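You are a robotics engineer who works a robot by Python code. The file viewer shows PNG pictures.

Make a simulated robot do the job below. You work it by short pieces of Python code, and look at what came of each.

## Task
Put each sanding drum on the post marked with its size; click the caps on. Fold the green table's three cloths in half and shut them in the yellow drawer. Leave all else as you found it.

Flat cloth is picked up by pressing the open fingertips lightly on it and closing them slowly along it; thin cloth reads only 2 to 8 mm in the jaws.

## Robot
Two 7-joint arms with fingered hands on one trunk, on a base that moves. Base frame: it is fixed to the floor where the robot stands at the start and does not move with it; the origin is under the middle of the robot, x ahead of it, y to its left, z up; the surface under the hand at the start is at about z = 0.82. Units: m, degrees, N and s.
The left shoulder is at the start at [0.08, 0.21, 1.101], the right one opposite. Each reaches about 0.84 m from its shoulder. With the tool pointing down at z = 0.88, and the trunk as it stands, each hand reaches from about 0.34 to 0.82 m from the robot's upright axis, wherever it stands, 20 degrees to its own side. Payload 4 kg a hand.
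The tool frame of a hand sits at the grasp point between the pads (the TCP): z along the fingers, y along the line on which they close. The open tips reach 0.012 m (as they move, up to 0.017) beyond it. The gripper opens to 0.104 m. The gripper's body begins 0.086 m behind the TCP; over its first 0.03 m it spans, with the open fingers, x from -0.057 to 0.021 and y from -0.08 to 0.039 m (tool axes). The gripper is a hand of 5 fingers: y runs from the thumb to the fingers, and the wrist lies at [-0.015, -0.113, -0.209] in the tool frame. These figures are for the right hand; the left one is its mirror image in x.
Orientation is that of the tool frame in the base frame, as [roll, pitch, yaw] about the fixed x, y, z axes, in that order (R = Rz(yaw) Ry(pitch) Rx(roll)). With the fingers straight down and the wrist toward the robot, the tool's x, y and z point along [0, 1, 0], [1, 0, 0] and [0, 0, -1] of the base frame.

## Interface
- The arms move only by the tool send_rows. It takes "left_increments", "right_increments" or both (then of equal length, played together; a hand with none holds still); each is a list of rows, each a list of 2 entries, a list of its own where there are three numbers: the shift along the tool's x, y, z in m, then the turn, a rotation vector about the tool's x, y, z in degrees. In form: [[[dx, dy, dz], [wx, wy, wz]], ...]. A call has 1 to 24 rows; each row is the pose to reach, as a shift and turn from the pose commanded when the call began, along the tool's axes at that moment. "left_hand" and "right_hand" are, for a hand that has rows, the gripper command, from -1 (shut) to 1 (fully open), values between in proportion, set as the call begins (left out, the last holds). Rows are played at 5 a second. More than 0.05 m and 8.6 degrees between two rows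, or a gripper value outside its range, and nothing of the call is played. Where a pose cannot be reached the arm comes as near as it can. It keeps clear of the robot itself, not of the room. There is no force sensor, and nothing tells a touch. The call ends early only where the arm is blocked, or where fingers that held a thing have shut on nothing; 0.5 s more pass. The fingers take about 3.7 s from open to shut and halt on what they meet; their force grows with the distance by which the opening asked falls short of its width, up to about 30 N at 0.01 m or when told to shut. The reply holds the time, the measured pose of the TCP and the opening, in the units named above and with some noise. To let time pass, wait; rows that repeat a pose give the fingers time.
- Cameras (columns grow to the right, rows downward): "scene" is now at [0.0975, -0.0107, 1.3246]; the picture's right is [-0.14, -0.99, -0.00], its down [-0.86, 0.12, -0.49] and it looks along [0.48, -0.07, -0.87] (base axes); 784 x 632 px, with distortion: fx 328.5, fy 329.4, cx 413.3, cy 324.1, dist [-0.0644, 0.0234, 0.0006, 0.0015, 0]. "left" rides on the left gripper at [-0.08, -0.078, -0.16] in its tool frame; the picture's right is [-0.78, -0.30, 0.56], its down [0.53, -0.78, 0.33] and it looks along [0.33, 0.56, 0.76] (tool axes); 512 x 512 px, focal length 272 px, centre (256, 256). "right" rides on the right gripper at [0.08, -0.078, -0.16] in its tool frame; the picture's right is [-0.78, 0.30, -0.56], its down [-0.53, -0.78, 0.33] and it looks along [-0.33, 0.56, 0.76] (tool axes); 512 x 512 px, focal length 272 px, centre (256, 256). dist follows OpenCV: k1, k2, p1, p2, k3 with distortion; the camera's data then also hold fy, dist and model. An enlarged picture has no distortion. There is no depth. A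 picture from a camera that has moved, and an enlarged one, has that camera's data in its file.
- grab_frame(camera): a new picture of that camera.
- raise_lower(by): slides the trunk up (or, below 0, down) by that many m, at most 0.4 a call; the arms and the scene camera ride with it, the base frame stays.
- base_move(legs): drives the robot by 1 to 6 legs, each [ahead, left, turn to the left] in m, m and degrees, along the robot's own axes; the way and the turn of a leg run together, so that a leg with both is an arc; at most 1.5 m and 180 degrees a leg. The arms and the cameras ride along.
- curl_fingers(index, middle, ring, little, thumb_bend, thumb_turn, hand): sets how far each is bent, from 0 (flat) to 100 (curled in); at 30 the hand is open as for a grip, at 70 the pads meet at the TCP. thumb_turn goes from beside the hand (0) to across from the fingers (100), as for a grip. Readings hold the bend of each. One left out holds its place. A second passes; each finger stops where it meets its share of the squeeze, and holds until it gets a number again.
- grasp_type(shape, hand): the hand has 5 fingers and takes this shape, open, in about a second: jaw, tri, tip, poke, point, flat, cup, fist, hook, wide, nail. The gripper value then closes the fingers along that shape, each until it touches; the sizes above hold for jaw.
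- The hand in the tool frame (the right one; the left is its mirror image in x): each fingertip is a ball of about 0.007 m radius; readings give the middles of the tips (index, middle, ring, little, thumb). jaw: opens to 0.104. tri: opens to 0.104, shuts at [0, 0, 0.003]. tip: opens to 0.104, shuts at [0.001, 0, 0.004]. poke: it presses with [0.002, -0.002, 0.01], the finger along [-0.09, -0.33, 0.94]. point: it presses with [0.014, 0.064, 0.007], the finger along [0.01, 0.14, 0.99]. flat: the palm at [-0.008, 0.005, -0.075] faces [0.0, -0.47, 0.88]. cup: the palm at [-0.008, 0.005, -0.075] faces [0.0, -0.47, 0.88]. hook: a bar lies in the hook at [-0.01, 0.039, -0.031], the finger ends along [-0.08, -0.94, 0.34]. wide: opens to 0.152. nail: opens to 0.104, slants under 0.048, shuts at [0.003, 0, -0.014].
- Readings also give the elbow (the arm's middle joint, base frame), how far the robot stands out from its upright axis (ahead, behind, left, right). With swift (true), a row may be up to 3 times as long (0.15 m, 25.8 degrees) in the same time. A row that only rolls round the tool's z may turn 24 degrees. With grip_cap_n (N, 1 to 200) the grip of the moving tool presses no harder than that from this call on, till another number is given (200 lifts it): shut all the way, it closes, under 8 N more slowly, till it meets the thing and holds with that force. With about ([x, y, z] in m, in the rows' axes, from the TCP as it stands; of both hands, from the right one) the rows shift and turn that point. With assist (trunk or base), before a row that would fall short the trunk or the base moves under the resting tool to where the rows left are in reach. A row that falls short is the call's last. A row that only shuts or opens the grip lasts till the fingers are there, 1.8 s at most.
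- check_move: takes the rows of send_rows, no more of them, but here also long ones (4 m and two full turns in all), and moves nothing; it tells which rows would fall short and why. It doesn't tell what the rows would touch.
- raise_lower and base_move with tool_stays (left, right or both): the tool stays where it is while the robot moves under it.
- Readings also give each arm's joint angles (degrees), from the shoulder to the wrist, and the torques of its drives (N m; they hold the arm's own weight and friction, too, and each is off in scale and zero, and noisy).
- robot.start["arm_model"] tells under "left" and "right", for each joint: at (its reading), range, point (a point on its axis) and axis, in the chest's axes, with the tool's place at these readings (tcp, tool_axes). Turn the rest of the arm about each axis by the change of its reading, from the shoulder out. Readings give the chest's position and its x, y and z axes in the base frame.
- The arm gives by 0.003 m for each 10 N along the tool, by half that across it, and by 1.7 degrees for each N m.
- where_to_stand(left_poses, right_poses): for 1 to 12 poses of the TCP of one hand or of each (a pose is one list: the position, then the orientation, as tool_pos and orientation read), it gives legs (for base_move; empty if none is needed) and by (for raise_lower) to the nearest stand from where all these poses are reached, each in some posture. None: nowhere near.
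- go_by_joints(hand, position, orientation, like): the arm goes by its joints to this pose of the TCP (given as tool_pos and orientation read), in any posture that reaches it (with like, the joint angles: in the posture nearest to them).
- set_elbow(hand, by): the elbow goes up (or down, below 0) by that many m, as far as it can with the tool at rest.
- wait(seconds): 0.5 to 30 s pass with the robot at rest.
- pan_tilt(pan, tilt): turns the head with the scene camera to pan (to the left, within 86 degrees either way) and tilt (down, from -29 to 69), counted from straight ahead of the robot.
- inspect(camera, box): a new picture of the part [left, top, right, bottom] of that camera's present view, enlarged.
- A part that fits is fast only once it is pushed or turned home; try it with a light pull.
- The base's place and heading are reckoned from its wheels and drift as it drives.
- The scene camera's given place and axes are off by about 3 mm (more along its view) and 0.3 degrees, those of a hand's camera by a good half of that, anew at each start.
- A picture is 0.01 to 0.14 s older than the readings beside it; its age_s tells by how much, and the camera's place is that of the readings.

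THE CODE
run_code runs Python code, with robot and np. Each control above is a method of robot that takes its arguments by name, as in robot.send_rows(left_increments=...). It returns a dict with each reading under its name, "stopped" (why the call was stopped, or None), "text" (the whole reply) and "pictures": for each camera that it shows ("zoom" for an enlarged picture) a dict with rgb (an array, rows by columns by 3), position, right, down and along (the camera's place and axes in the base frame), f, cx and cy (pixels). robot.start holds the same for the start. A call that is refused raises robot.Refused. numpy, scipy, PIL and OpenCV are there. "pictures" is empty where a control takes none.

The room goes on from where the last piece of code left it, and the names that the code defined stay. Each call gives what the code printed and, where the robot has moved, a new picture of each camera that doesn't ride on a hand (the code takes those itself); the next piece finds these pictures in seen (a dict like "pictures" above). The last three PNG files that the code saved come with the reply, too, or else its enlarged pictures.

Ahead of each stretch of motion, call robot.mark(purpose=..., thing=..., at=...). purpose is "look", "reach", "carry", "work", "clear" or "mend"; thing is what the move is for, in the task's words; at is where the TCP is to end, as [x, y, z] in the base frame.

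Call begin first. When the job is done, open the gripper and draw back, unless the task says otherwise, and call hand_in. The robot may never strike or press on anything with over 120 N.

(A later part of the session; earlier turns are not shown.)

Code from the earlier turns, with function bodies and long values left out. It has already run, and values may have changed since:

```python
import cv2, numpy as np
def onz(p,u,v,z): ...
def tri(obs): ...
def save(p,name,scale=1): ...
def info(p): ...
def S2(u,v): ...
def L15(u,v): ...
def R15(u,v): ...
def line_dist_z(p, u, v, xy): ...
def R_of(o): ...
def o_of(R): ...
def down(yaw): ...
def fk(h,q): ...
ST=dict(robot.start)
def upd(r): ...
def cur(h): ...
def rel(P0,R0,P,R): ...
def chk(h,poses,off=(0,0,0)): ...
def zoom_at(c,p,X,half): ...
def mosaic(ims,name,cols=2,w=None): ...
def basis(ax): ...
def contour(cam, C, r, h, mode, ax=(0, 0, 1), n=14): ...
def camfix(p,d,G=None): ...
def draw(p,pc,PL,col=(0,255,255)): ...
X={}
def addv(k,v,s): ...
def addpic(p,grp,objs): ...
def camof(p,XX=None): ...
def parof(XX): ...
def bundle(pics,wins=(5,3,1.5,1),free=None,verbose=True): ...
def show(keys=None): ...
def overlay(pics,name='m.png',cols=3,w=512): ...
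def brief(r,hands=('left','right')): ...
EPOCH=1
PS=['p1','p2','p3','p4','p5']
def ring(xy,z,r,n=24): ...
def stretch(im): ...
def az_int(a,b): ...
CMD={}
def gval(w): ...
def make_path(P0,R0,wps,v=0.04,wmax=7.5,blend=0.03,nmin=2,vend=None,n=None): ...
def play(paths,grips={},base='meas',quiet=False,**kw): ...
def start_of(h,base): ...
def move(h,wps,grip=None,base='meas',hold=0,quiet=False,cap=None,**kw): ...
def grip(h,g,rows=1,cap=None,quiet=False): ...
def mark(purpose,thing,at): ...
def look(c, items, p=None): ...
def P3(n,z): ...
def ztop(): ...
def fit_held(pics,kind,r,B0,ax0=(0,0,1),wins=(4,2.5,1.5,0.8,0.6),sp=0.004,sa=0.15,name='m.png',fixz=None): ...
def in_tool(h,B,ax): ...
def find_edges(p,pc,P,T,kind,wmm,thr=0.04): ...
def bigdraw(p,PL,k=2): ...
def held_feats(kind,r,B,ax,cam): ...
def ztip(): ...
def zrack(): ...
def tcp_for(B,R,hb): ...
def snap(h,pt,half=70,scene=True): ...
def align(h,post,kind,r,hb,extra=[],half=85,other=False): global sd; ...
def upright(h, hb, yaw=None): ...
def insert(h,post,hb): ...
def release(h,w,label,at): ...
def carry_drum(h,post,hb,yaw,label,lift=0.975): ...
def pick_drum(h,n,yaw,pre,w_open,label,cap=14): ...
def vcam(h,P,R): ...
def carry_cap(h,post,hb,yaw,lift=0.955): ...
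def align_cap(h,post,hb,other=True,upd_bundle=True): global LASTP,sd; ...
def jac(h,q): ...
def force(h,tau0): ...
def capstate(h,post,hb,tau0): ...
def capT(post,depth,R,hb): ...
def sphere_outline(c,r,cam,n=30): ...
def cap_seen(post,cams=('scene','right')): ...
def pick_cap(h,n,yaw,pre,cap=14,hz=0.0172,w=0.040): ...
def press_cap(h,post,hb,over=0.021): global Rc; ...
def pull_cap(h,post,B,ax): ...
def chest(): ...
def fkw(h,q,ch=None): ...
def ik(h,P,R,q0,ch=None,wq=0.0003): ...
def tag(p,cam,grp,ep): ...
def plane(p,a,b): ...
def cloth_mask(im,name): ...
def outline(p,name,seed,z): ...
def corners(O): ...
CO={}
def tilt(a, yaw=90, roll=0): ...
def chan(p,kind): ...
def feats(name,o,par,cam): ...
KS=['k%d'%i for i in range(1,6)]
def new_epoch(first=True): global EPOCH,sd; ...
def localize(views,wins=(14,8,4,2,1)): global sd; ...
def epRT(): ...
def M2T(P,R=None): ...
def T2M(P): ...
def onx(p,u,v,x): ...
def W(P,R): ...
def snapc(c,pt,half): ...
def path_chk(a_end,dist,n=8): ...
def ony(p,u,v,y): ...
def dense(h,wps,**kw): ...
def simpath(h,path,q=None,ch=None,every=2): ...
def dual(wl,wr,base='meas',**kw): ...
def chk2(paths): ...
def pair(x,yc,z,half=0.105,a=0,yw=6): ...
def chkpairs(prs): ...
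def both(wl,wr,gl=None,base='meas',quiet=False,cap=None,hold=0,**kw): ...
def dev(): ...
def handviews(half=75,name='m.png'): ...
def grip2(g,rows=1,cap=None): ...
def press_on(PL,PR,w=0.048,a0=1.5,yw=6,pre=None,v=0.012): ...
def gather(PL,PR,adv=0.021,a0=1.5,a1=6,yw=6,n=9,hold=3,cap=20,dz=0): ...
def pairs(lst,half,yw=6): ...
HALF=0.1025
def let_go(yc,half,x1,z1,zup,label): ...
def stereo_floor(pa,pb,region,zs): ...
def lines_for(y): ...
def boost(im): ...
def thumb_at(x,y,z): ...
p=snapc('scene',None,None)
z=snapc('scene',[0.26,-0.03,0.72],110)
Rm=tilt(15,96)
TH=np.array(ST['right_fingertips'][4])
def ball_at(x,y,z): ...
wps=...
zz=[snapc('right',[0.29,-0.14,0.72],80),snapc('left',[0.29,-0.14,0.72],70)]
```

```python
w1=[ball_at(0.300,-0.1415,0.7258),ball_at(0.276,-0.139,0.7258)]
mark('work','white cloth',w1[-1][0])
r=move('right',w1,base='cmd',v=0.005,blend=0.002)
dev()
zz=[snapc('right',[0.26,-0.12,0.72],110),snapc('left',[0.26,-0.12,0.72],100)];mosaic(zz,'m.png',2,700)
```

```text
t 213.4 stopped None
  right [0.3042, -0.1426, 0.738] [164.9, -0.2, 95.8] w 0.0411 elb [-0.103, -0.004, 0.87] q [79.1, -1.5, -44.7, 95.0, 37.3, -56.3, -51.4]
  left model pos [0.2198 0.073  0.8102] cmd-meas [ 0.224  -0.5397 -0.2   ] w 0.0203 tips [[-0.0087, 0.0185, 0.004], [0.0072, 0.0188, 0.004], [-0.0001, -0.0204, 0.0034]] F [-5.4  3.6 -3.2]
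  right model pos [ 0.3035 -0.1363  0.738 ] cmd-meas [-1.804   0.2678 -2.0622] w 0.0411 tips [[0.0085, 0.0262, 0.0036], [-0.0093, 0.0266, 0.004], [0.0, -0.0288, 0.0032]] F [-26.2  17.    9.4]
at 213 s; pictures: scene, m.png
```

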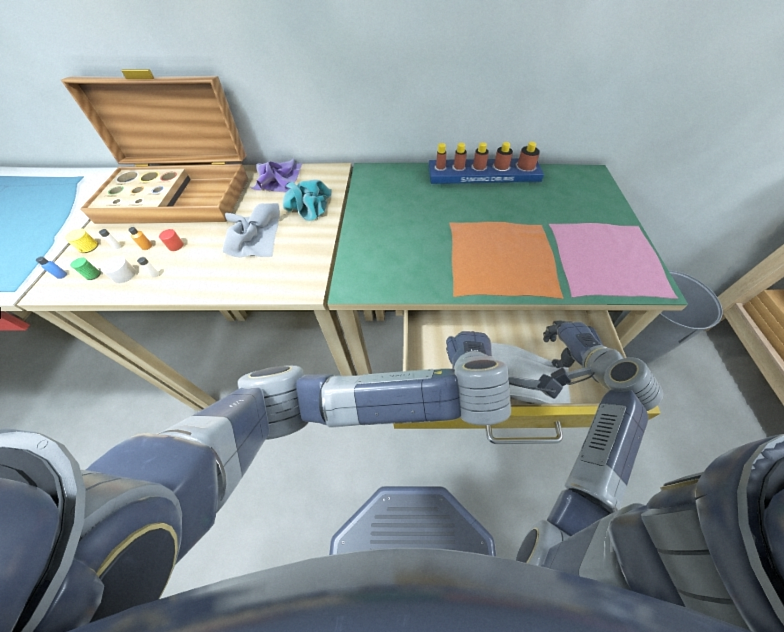

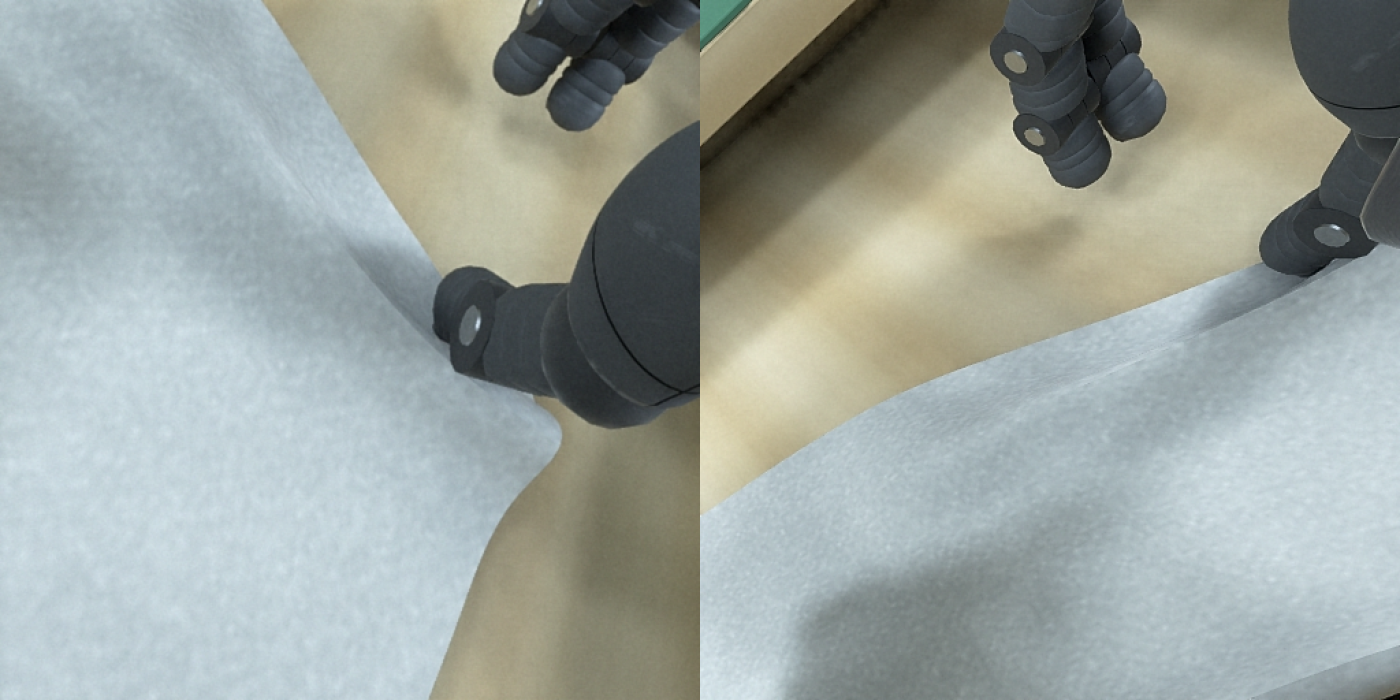

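```python
w1=[ball_at(0.279,-0.139,0.752),ball_at(0.262,-0.139,0.80)]
mark('clear','white cloth',w1[-1][0])
r=move('right',w1,v=0.02,blend=0.01)
zz=[snapc('right',[0.24,-0.10,0.72],110),snapc('left',[0.26,-0.10,0.72],110)];mosaic(zz,'m.png',2,780)
z=snapc('scene',[0.24,-0.10,0.72],55);mosaic([z],'m2.png',1,700)
```

```text
t 215.0 stopped None
  right [0.2868, -0.1421, 0.8079] [165.1, 0.2, 95.7] w 0.0411 elb [-0.102, -0.008, 0.87] q [78.3, -0.5, -42.9, 108.4, 33.9, -68.2, -43.0]
at 215 s; pictures: scene, m.png, m2.png
```

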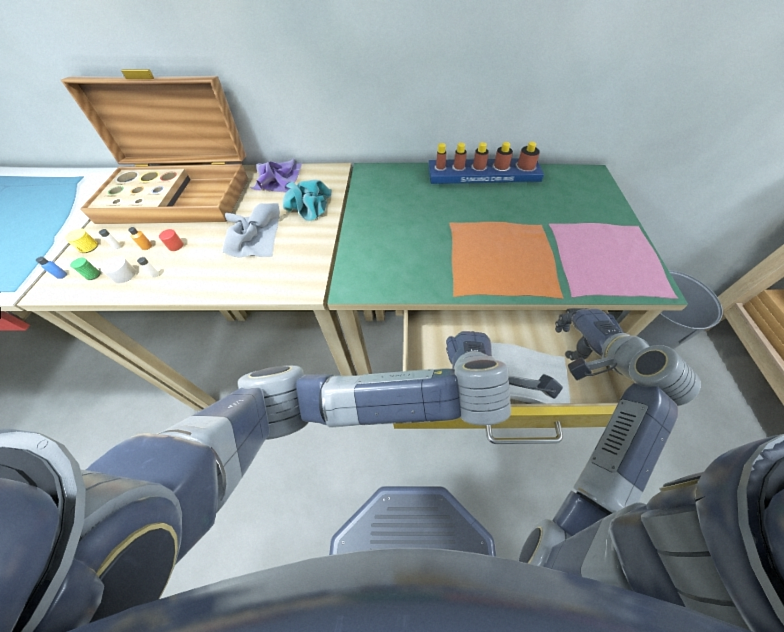

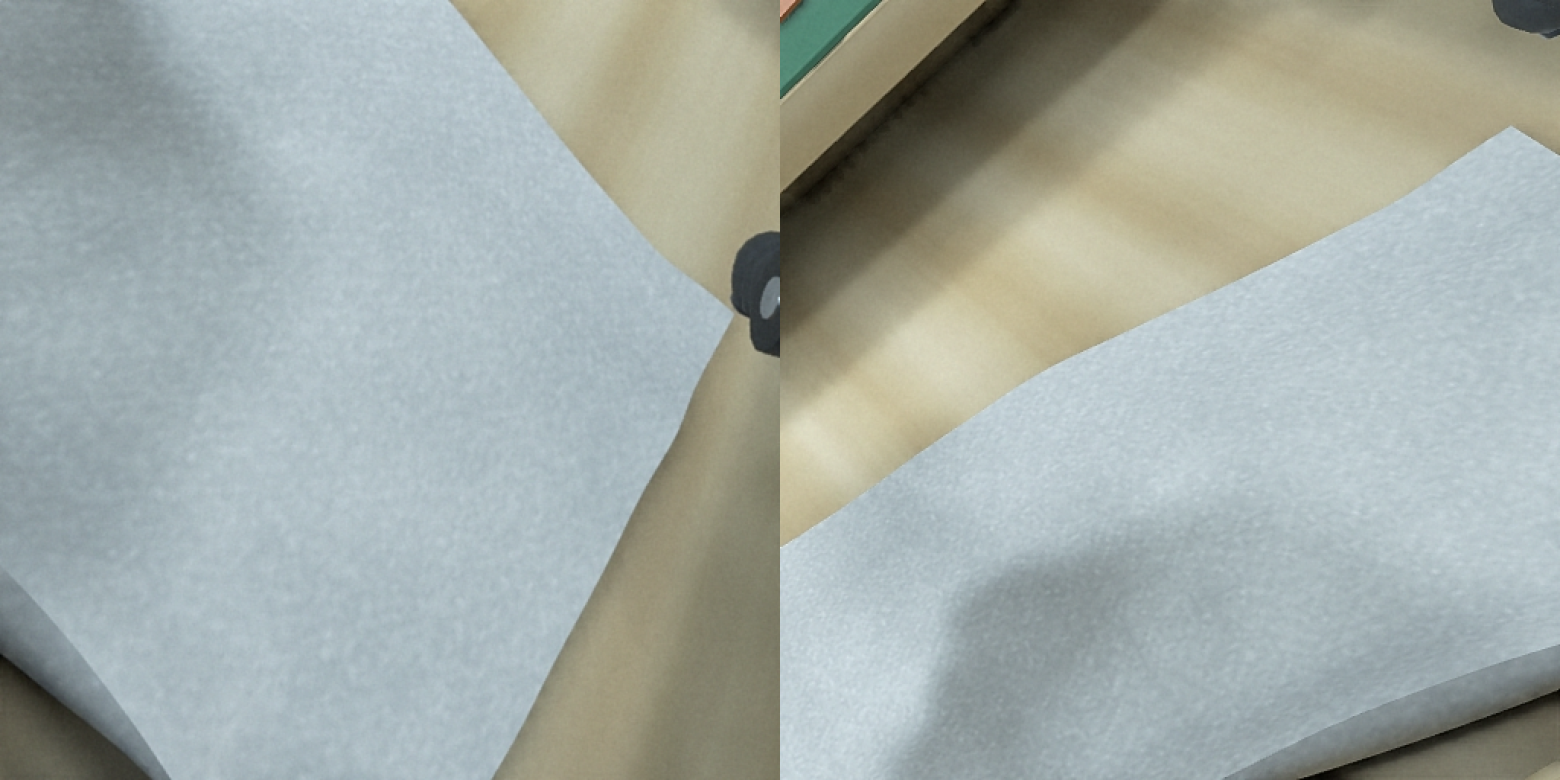

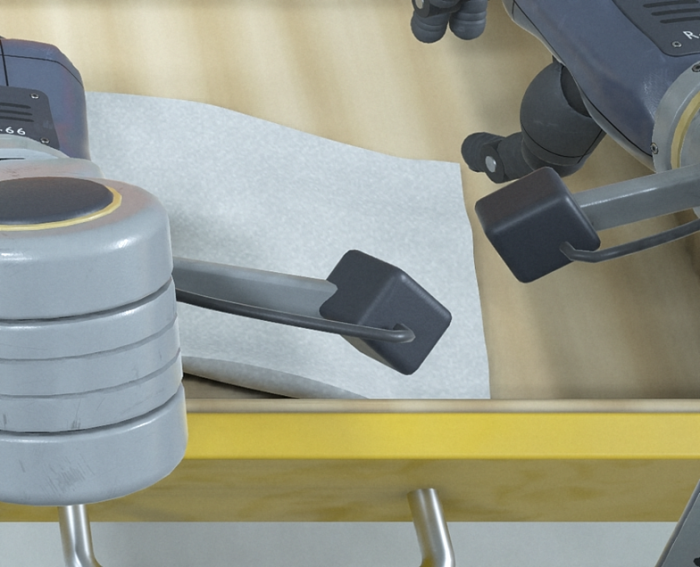

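```python
print(zz[0]['rgb'].shape,zz[1]['rgb'].shape,z['rgb'].shape)
zc=snapc('right',[0.235,-0.158,0.72],70);mosaic([zc],'m.png',1,900);print(zc['rgb'].shape)
zs=snapc('scene',[0.245,-0.158,0.72],28);mosaic([zs],'m2.png',1,900);print(zs['rgb'].shape)
```

```text
(512, 512, 3) (512, 512, 3) (636, 784, 3)
(512, 512, 3)
(636, 784, 3)
at 215 s; pictures: m.png, m2.png
```

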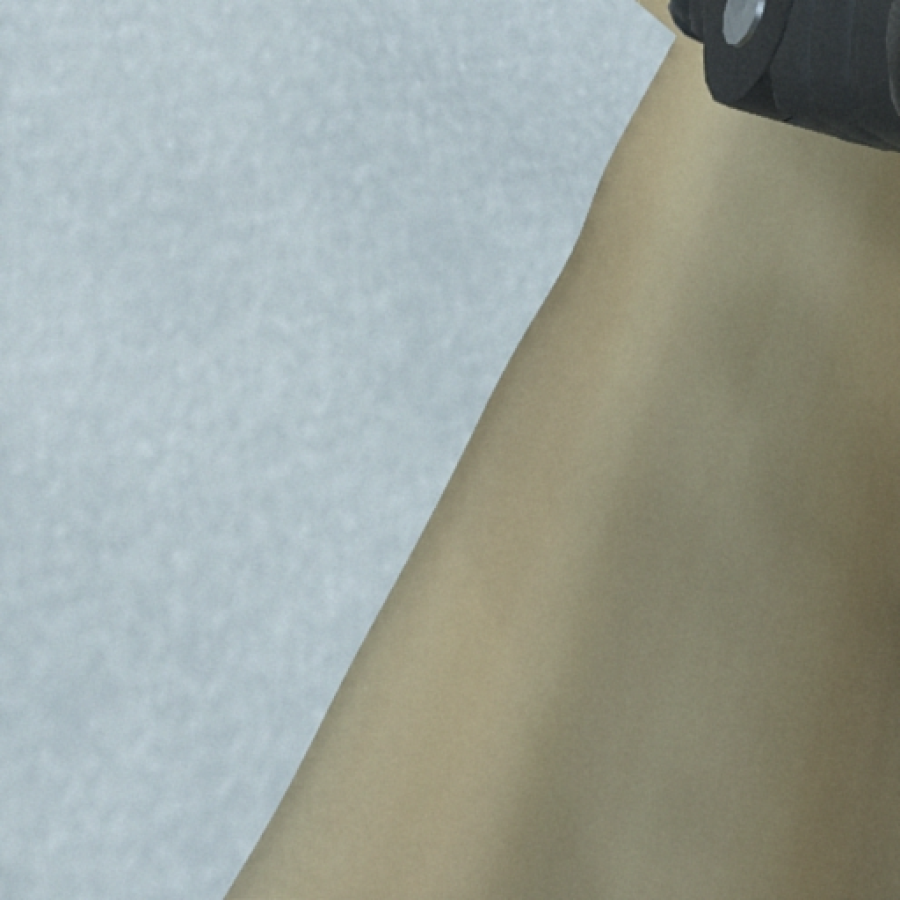

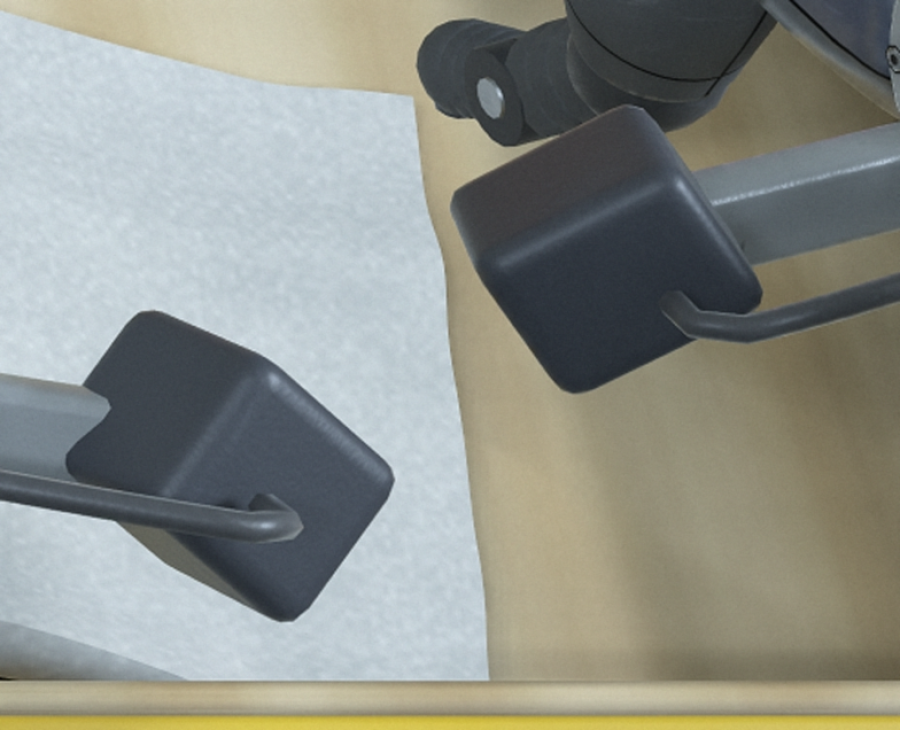

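```python
k=512/780
print(tri([(zz[0],733*k,314*k),(zz[1],(1512-780)*k,126*k),(zs,414*784/900,97*784/900)]))
k2=512/900
for u,v in[(676,37),(607,165),(575,250),(512,358),(430,520),(358,650),(280,805)]: print((u,v),onz(zc,u*k2,v*k2,0.722))
zf=snapc('right',[0.19,-0.12,0.72],90);mosaic([zf],'m.png',1,900)
zl=snapc('left',[0.25,0.05,0.72],110);mosaic([zl],'m2.png',1,900)
```

```text
(array([ 0.2963, -0.1732,  0.7218]), [0.0005080136308826068, 0.0025708926423658215, 0.002351109533781935])
(676, 37) [ 0.296 -0.173  0.722]
(607, 165) [ 0.2743 -0.1696  0.722 ]
(575, 250) [ 0.2623 -0.1695  0.722 ]
(512, 358) [ 0.2471 -0.1665  0.722 ]
(430, 520) [ 0.2277 -0.164   0.722 ]
(358, 650) [ 0.2138 -0.1615  0.722 ]
(280, 805) [ 0.1993 -0.1597  0.722 ]
at 215 s; pictures: m.png, m2.png
```

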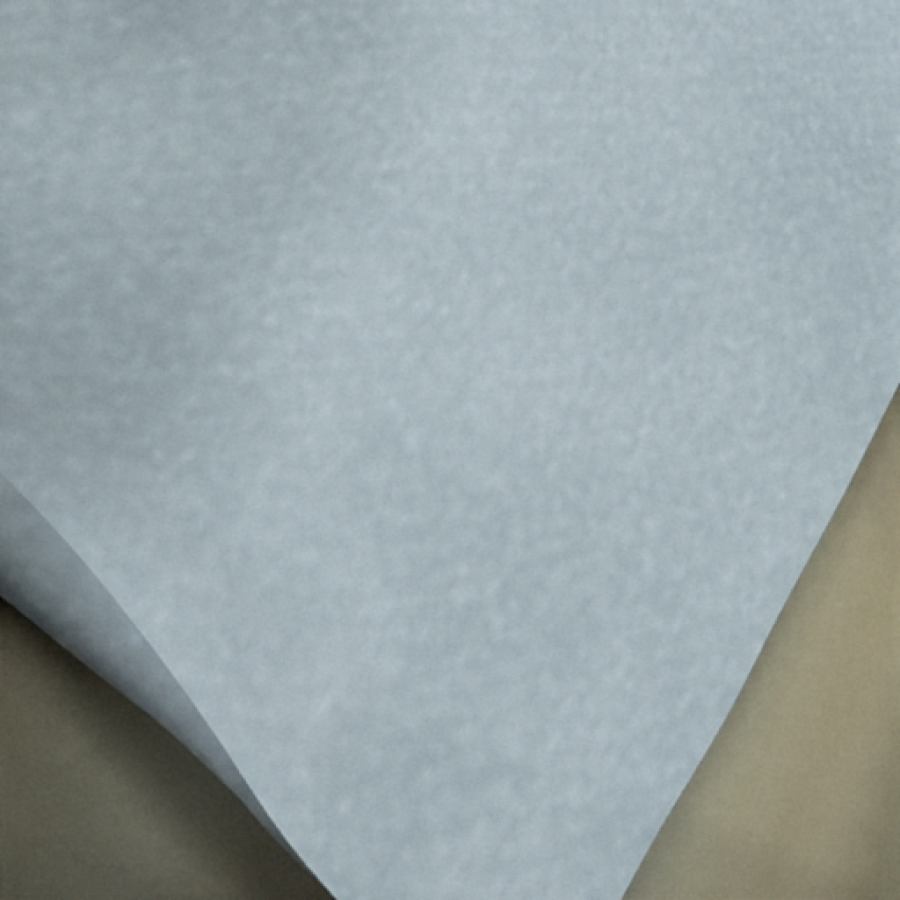

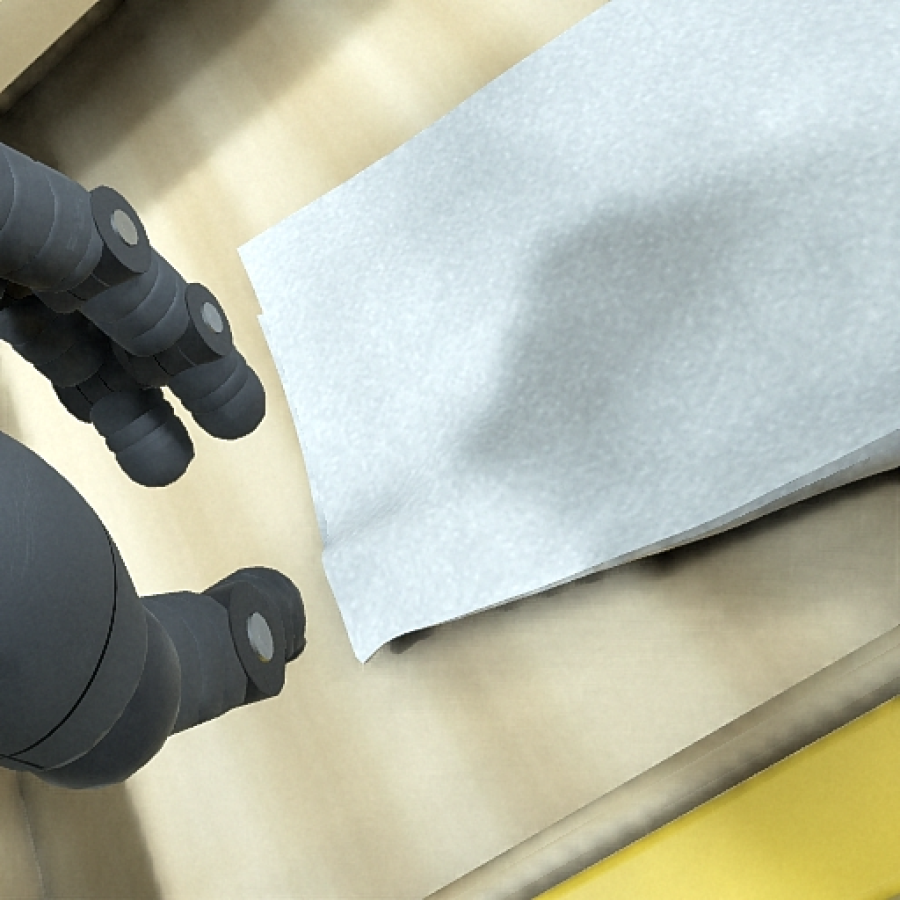

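```python
for u,v in[(238,248),(258,316),(323,548),(364,662)]: print((u,v),onz(zl,u*k2,v*k2,0.720))
pr=snapc('right',None,None);pl=snapc('left',None,None)
za=snapc('right',[0.17,-0.15,0.72],50);zb=snapc('left',[0.33,0.08,0.72],45);zc=snapc('right',[0.33,0.06,0.72],45)
mosaic([pr,za,zb,zc],'m.png',2,750)
```

```text
(238, 248) [0.3471 0.0655 0.72  ]
(258, 316) [0.3215 0.0702 0.72  ]
(323, 548) [0.2499 0.0841 0.72  ]
(364, 662) [0.22   0.0877 0.72  ]
at 215 s; pictures: m.png
```

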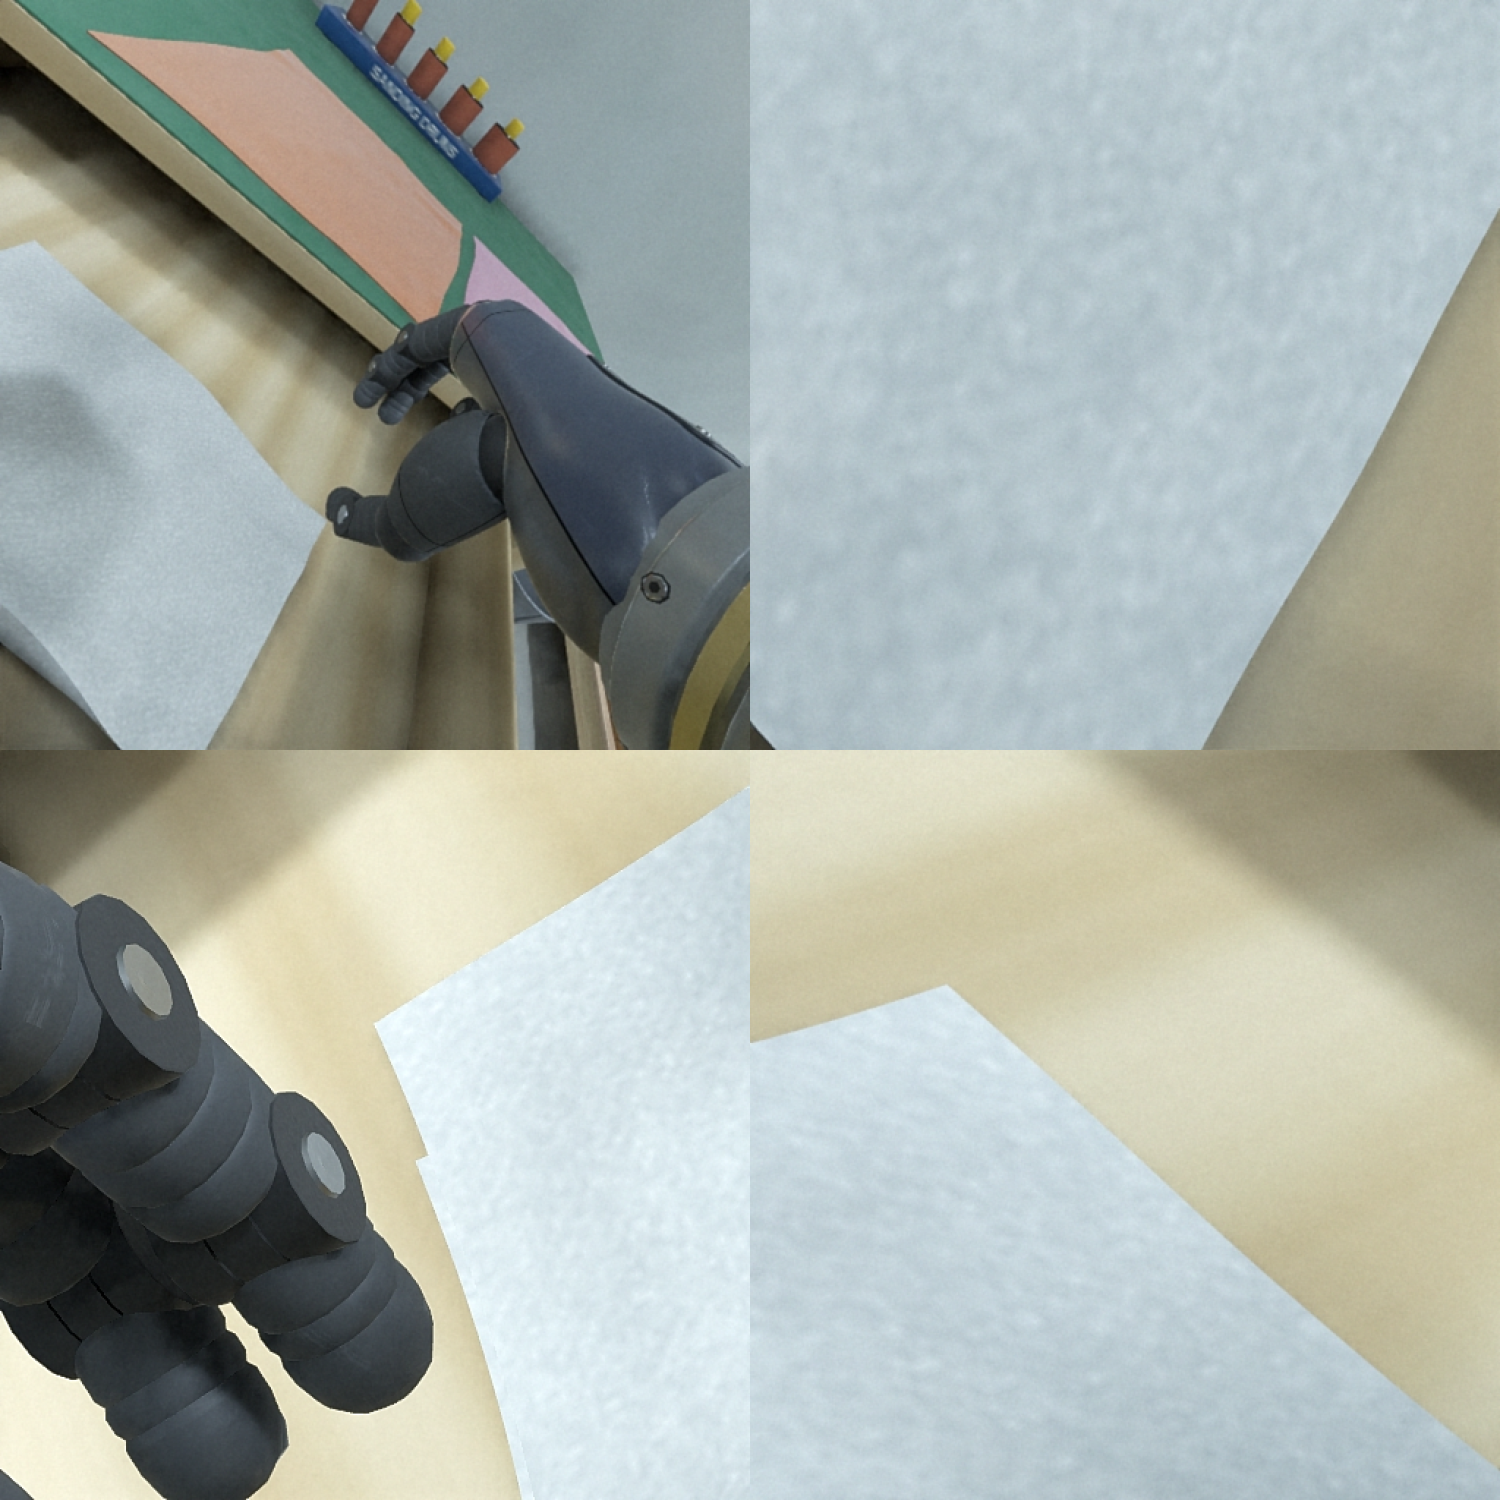

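```python
off=np.array([0,-0.345,0])
def plan(yc,xm=0.525):
    return [(0.30,-0.03,0.875,3),(xm-0.02,yc,0.86,1.5),(xm-0.02,yc,0.831,1.5),(xm,yc,0.965,6),(0.36,-0.03,0.965,6),(0.358,-0.03,0.858,6),(0.242,-0.03,0.745,12)]
wl,wr=pairs(plan(-0.032)+plan(-0.302),HALF)
for h,w in(('left',wl),('right',wr)):
    P0,R0=cur(h)
    print(h,chk(h,[(P0,R0)]+w,off)['text'].split('\n')[:3])
print(ST['robot x, y, heading'],ST['chest position'],ST['trunk travel left (down, up)'])
```

```text
left ['every row is in reach', 'left fingertips at the last pose, as now bent (base frame): [[0.261, 0.4, 0.744], [0.263, 0.417, 0.744], [0.229, 0.438, 0.797], [0.228, 0.45, 0.803], [0.226, 0.413, 0.737]]']
right ['right hand would fall short: row 1, 2, 3, 4, 5, 6, 7, 8, 9, 10, 11, 12, 13, 14, 15 (row 1: the arm would meet the other arm; short by 0.16 m and 0.0 degrees; the last pose is in reach with the trunk moved by 0.05 m; with assist the robot looks for a place from which the rows are in reach)', 'right fingertips at the last pose, as now bent (base frame): [[0.269, 0.218, 0.748], [0.271, 0.2, 0.748], [0.227, 0.18, 0.798], [0.226, 0.169, 0.805], [0.216, 0.204, 0.737]]']
[-0.1666, 0.1888, -0.3] [-0.1622, 0.1867, 1.1698] [-0.545, 0.295]
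at 215 s; pictures: scene
```

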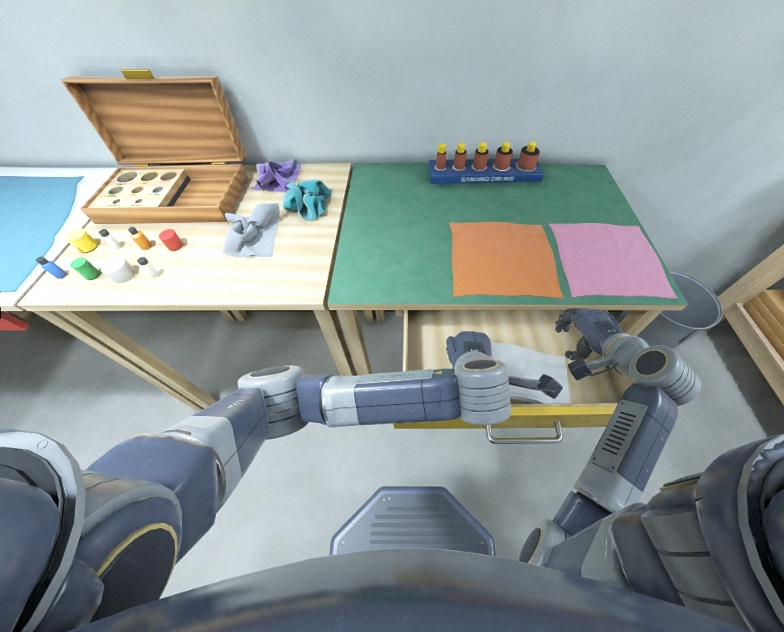

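```python
def chkb(wl,wr,off=np.zeros(3)):
    return chk2({'left':[(P-off,R) for P,R in wl],'right':[(P-off,R) for P,R in wr]})
cl,cr=cur('left'),cur('right')
print(chkb([cl]+wl,[cr]+wr,off))
a=pairs([(0.30,-0.03,0.875,3),(0.42,-0.032,0.885,2)],HALF)
print(chkb(a[0],a[1]))
print(chk2({'left':a[0]+[(P-off,R) for P,R in a[0][-1:]+wl[1:]],'right':a[1]+[(P-off,R) for P,R in a[1][-1:]+wr[1:]]}))
```

```text
['every row is in reach']
['every row is in reach']
['every row is in reach']
at 215 s; pictures: scene
```

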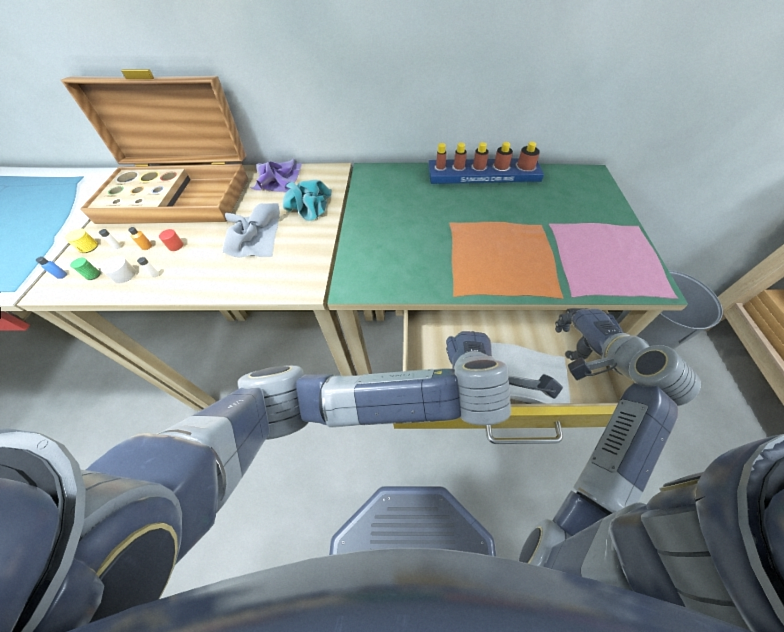

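```python
wl,wr=pairs([(0.295,-0.031,0.872,4),(0.43,-0.032,0.885,2)],HALF)
mark('reach','orange cloth',W([0.505,-0.137,0.832],Rm)[0])
r=both(wl,wr,gl=gval(0.048),v=0.04,blend=0.04)
if not r['stopped']:
    r=robot.base_move(legs=[[0.0,-0.345,0]],tool_stays='both');brief(r);print(r['robot x, y, heading'],r['chest position'])
    CMD.clear()
```

```text
t 217.0 stopped None
  left [0.432, 0.0627, 0.8851] [178.4, 0.0, 83.6] w 0.045 elb [0.18, 0.356, 1.031] q [-12.3, 64.4, -59.3, 58.2, 20.3, -76.3, 55.3]
  right [0.4312, -0.1419, 0.8853] [177.8, -0.1, 95.9] w 0.0471 elb [0.042, -0.19, 0.956] q [48.4, 46.9, -45.9, 81.8, 37.4, -74.6, -3.4]
t 224.3 stopped None
  left [0.4308, 0.0688, 0.8844] [178.2, 0.0, 83.7] w 0.045 elb [0.066, 0.225, 0.972] q [43.7, 50.6, -60.1, 87.5, 33.9, -73.8, 17.9]
  right [0.4303, -0.1361, 0.8859] [177.9, -0.1, 95.8] w 0.0471 elb [0.144, -0.391, 0.982] q [2.6, 53.7, -52.8, 75.3, 15.3, -80.1, 43.5]
[-0.1676, -0.1547, -0.4] [-0.1641, -0.1518, 1.1696]
at 224 s; pictures: scene
```

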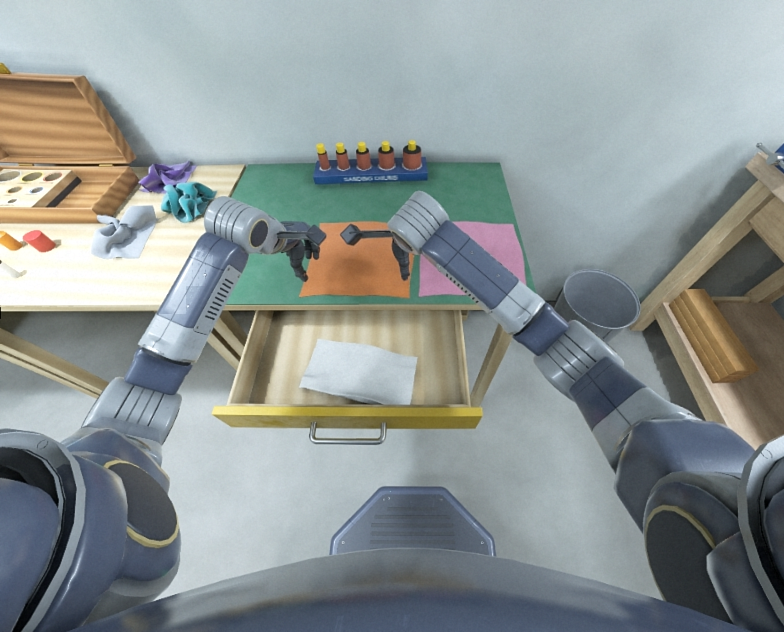

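```python
new_epoch()
pics=localize([([0.875,-0.02,0.88],53,PS+KS),([0.45,0.25,0.82],70,['tn','tl']),([0.45,-0.3,0.82],60,['tn','tr'])])
print(EPOCH,X['ep%d'%EPOCH],X['ep4'])
print(CO)
zw=snapc('scene',[0.26,-0.04,0.72],75);zo=snapc('scene',[0.5,-0.03,0.82],75);mosaic([zw,zo],'m.png',2,784)
```

```text
ep5 [ 0.3902 -2.9535  0.1335  0.3499  1.2116  5.3051] +- [0.16 0.3  0.22 0.42 0.29 0.49]
5 [ 0.0004 -0.003   0.0001  0.0003  0.0012  0.0053] [-0.0014  0.0058 -0.0002 -0.0001  0.0015  0.0049]
{'white': array([[0.6386, 0.1168, 0.8222],
       [0.6379, 0.1174, 0.8222],
       [0.638 , 0.118 , 0.8222],
       ...,
       [0.6383, 0.1149, 0.8222],
       [0.6384, 0.1155, 0.8222],
       [0.6385, 0.1162, 0.8222]], shape=(1770, 3)), 'orange': array([[ 0.6387, -0.1487,  0.8222],
       [ 0.6381, -0.148 ,  0.8222],
       [ 0.6381, -0.1474,  0.8222],
       ...,
       [ 0.6384, -0.1506,  0.8222],
       [ 0.6385, -0.1499,  0.8222],
       [ 0.6386, -0.1493,  0.8222]], shape=(1730, 3)), 'pink': array([[ 0.64  , -0.4209,  0.8222],
       [ 0.6393, -0.42  ,  0.8222],
       [ 0.6394, -0.4194,  0.8222],
       ...,
       [ 0.6398, -0.4228,  0.8222],
       [ 0.6398, -0.4222,  0.8222],
       [ 0.6399, -0.4216,  0.8222]], shape=(1617, 3))}
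at 224 s; pictures: m.png
```

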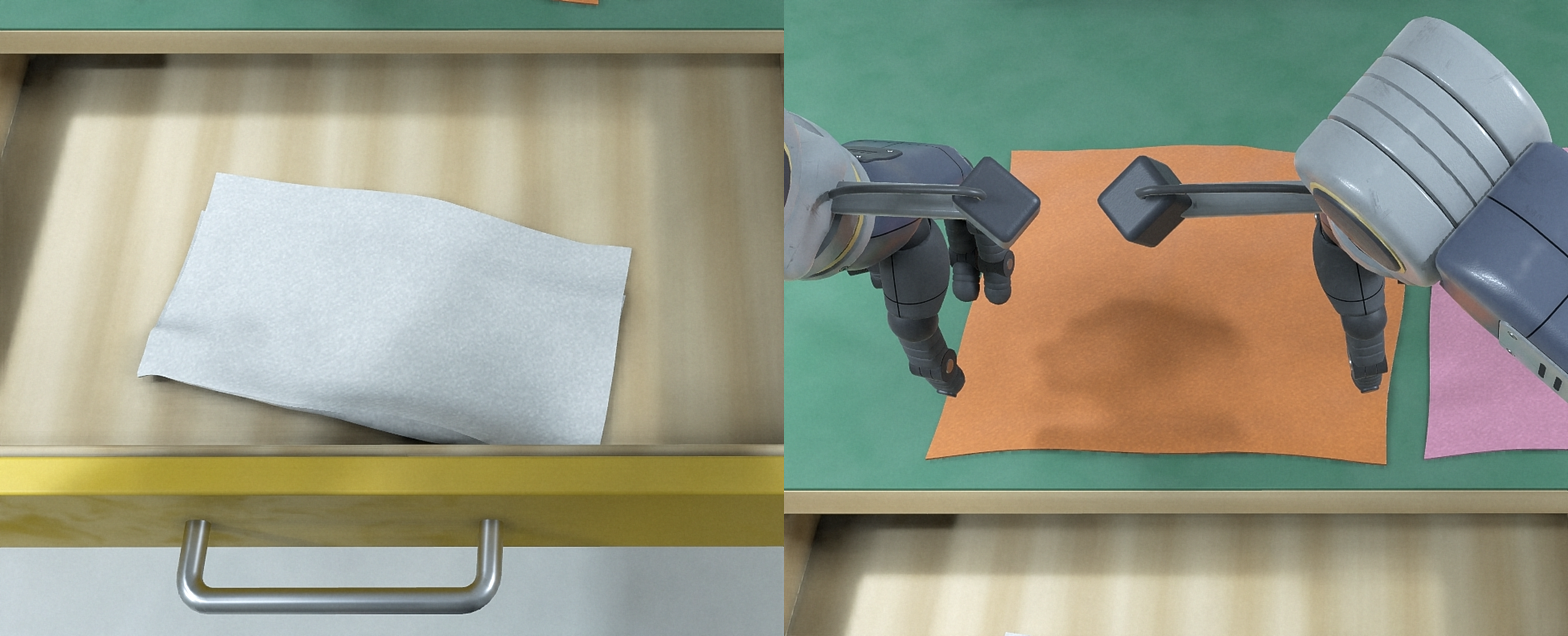

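```python
for n,(u,v) in dict(fl=(1012-784,151),nl=(926-784,459),nr=(1386-784,464),pnl=(1425-784,459)).items(): print(n,onz(camof(zo),u,v,0.8222))
for n,(u,v) in dict(tl=(217,173),bl=(202,211),tr=(632,248),br=(627,295),fl=(138,376)).items(): print(n,onz(camof(zw),u,v,0.720))
hl=snapc('left',None,None);hr=snapc('right',None,None)
mosaic([draw(hl,camof(hl),[CO['orange'][::12]]),draw(hr,camof(hr),[CO['orange'][::12]])],'m.png',2,780)
O=CO['orange']
for y0 in(0.072,0.03,-0.03,-0.09,-0.137):
    s=O[np.abs(O[:,1]-y0)<0.003];print(y0,s[s[:,0]<0.5,0].mean().round(4),s[s[:,0]>0.5,0].mean().round(4))
print(T2M(cur('left')[0]),T2M(cur('right')[0]))
```

```text
fl [0.6439 0.093  0.8222]
nl [0.3921 0.0991 0.8222]
nr [ 0.3894 -0.1495  0.8222]
pnl [ 0.3929 -0.1706  0.8222]
tl [0.344  0.0726 0.72  ]
bl [0.3187 0.077  0.72  ]
tr [ 0.2955 -0.1687  0.72  ]
br [ 0.2663 -0.1657  0.72  ]
fl [0.2184 0.094  0.72  ]
0.072 0.3964 0.6428
0.03 0.399 0.6443
-0.03 0.3961 0.6484
-0.09 0.3959 0.6409
-0.137 0.3898 0.6381
[0.4308 0.0671 0.8844] [ 0.4314 -0.1378  0.8859]
at 224 s; pictures: m.png
```

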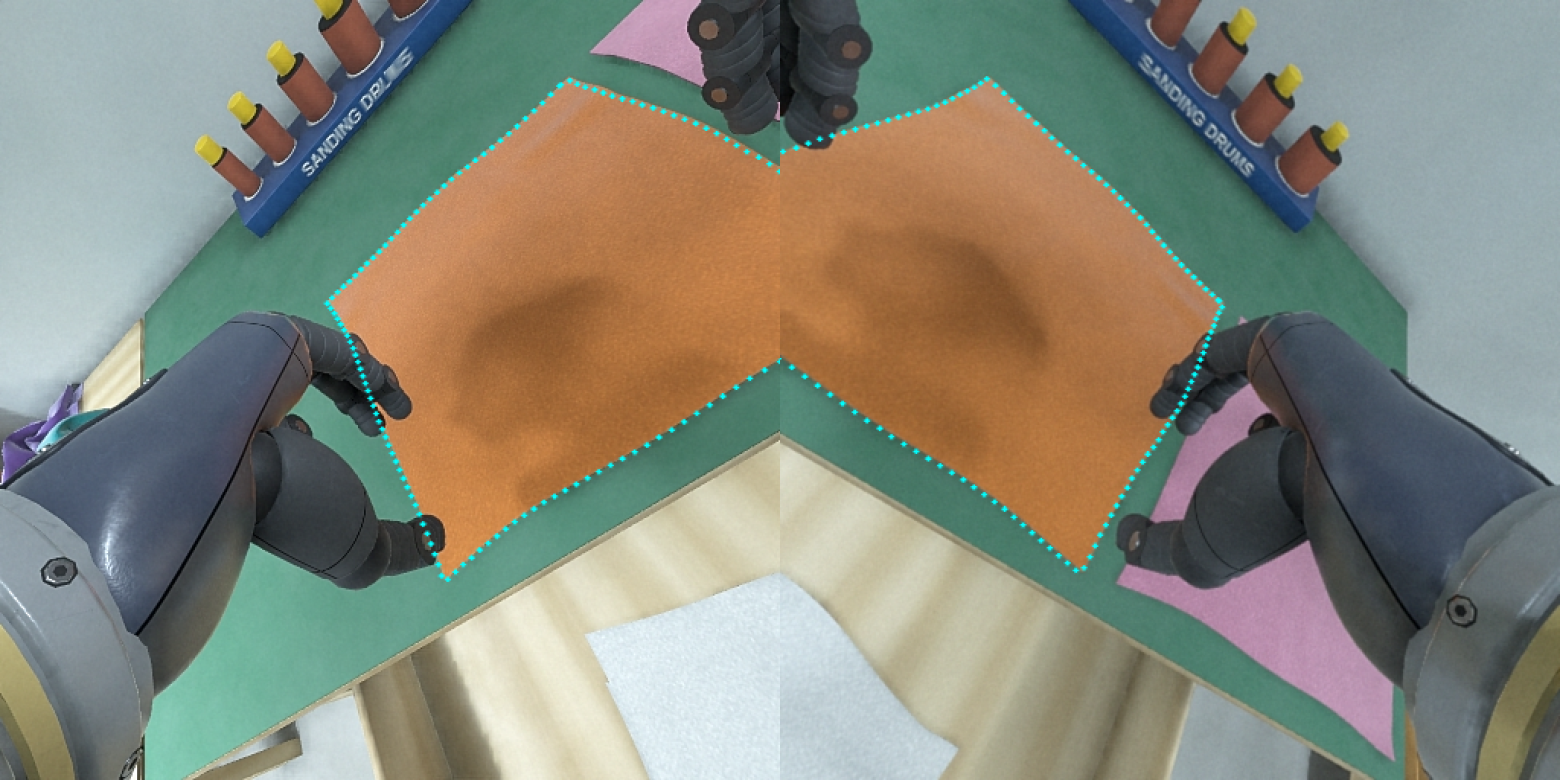

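```python
PL=np.array([0.529,0.0705,0.8310]);PR=np.array([0.525,-0.1355,0.8310])
mark('reach','orange cloth',M2T(PR))
pre=([W(PL+[-0.012,0,0.026],tilt(1.5,84))],[W(PR+[-0.012,0,0.026],tilt(1.5,96))])
press_on(PL,PR,pre=pre,v=0.02)
zz=handviews(75)
```

```text
None
  left model pos [0.5294 0.0704 0.8342] cmd-meas [-0.4051  0.1091 -3.2   ] w 0.0458 tips [[-0.0092, 0.0309, 0.004], [0.0077, 0.0309, 0.0039], [-0.0001, -0.0315, 0.0034]] F [ 3.4 -0.3 -5.6]
  right model pos [ 0.5251 -0.1353  0.8336] cmd-meas [-0.0979 -0.1667 -2.6   ] w 0.0473 tips [[0.0085, 0.0308, 0.0044], [-0.0082, 0.0312, 0.0035], [0.0002, -0.0322, 0.0028]] F [-1.1  0.6 -0.7]
at 226 s; pictures: scene, m.png
```

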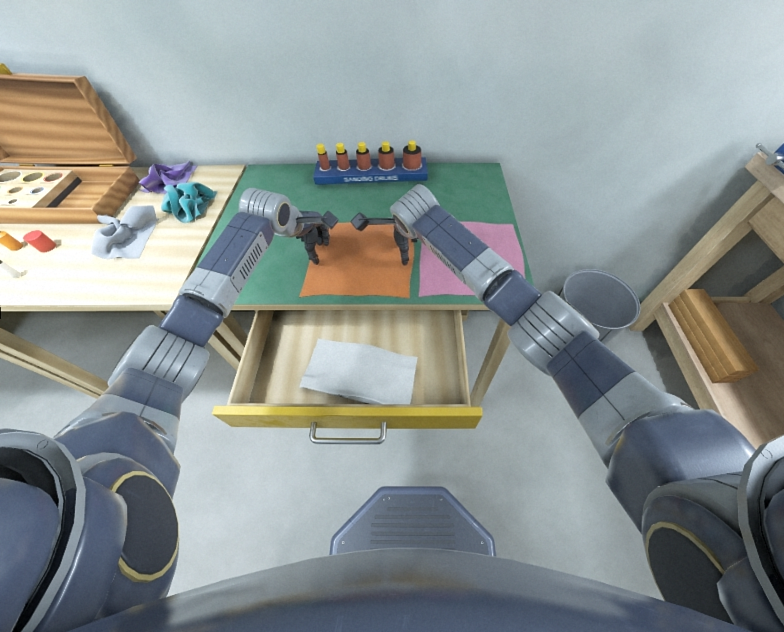

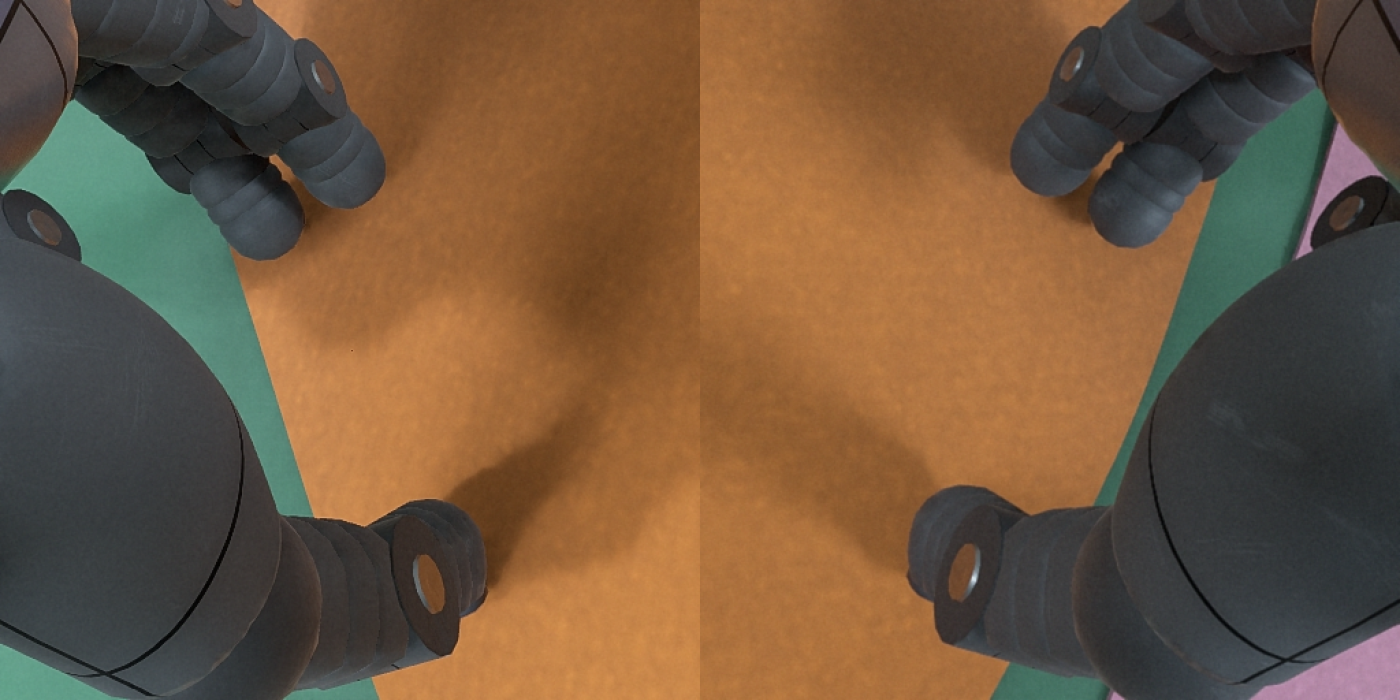

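```python
def gather2(PL,PR,adv=0.021,a0=1.5,a1=6,yw=6,n=9,dz1=0.002,dz2=0.004,hold=4,cap=20):
    pp={}
    for h,P,s in(('left',PL,-1),('right',PR,1)):
        pp[h]=[W(P+[adv*t,0,dz1*min(1,1.5*t)],tilt(a0+(a1-a0)*t**1.5,90+s*yw)) for t in np.linspace(0,1,n+1)[1:]]
        pp[h]+=[W(P+[adv,0,dz1+(dz2-dz1)*t],tilt(a1,90+s*yw)) for t in np.linspace(0,1,hold+1)[1:]]
    r=play(pp,{'left':-1,'right':-1},'cmd',True,grip_cap_n=cap);print(r['time_s'],r['stopped']);dev()
mark('work','orange cloth',M2T(PR+[0.021,0,0.004]))
gather2(PL,PR)
zz=handviews(85)
```

```text
STOPPED stopped in row 13 (left hand): the held thing left the tool; the commanded pose is now the measured one
229.6 stopped in row 13 (left hand): the held thing left the tool; the commanded pose is now the measured one
at 230 s; pictures: scene, m.png
```

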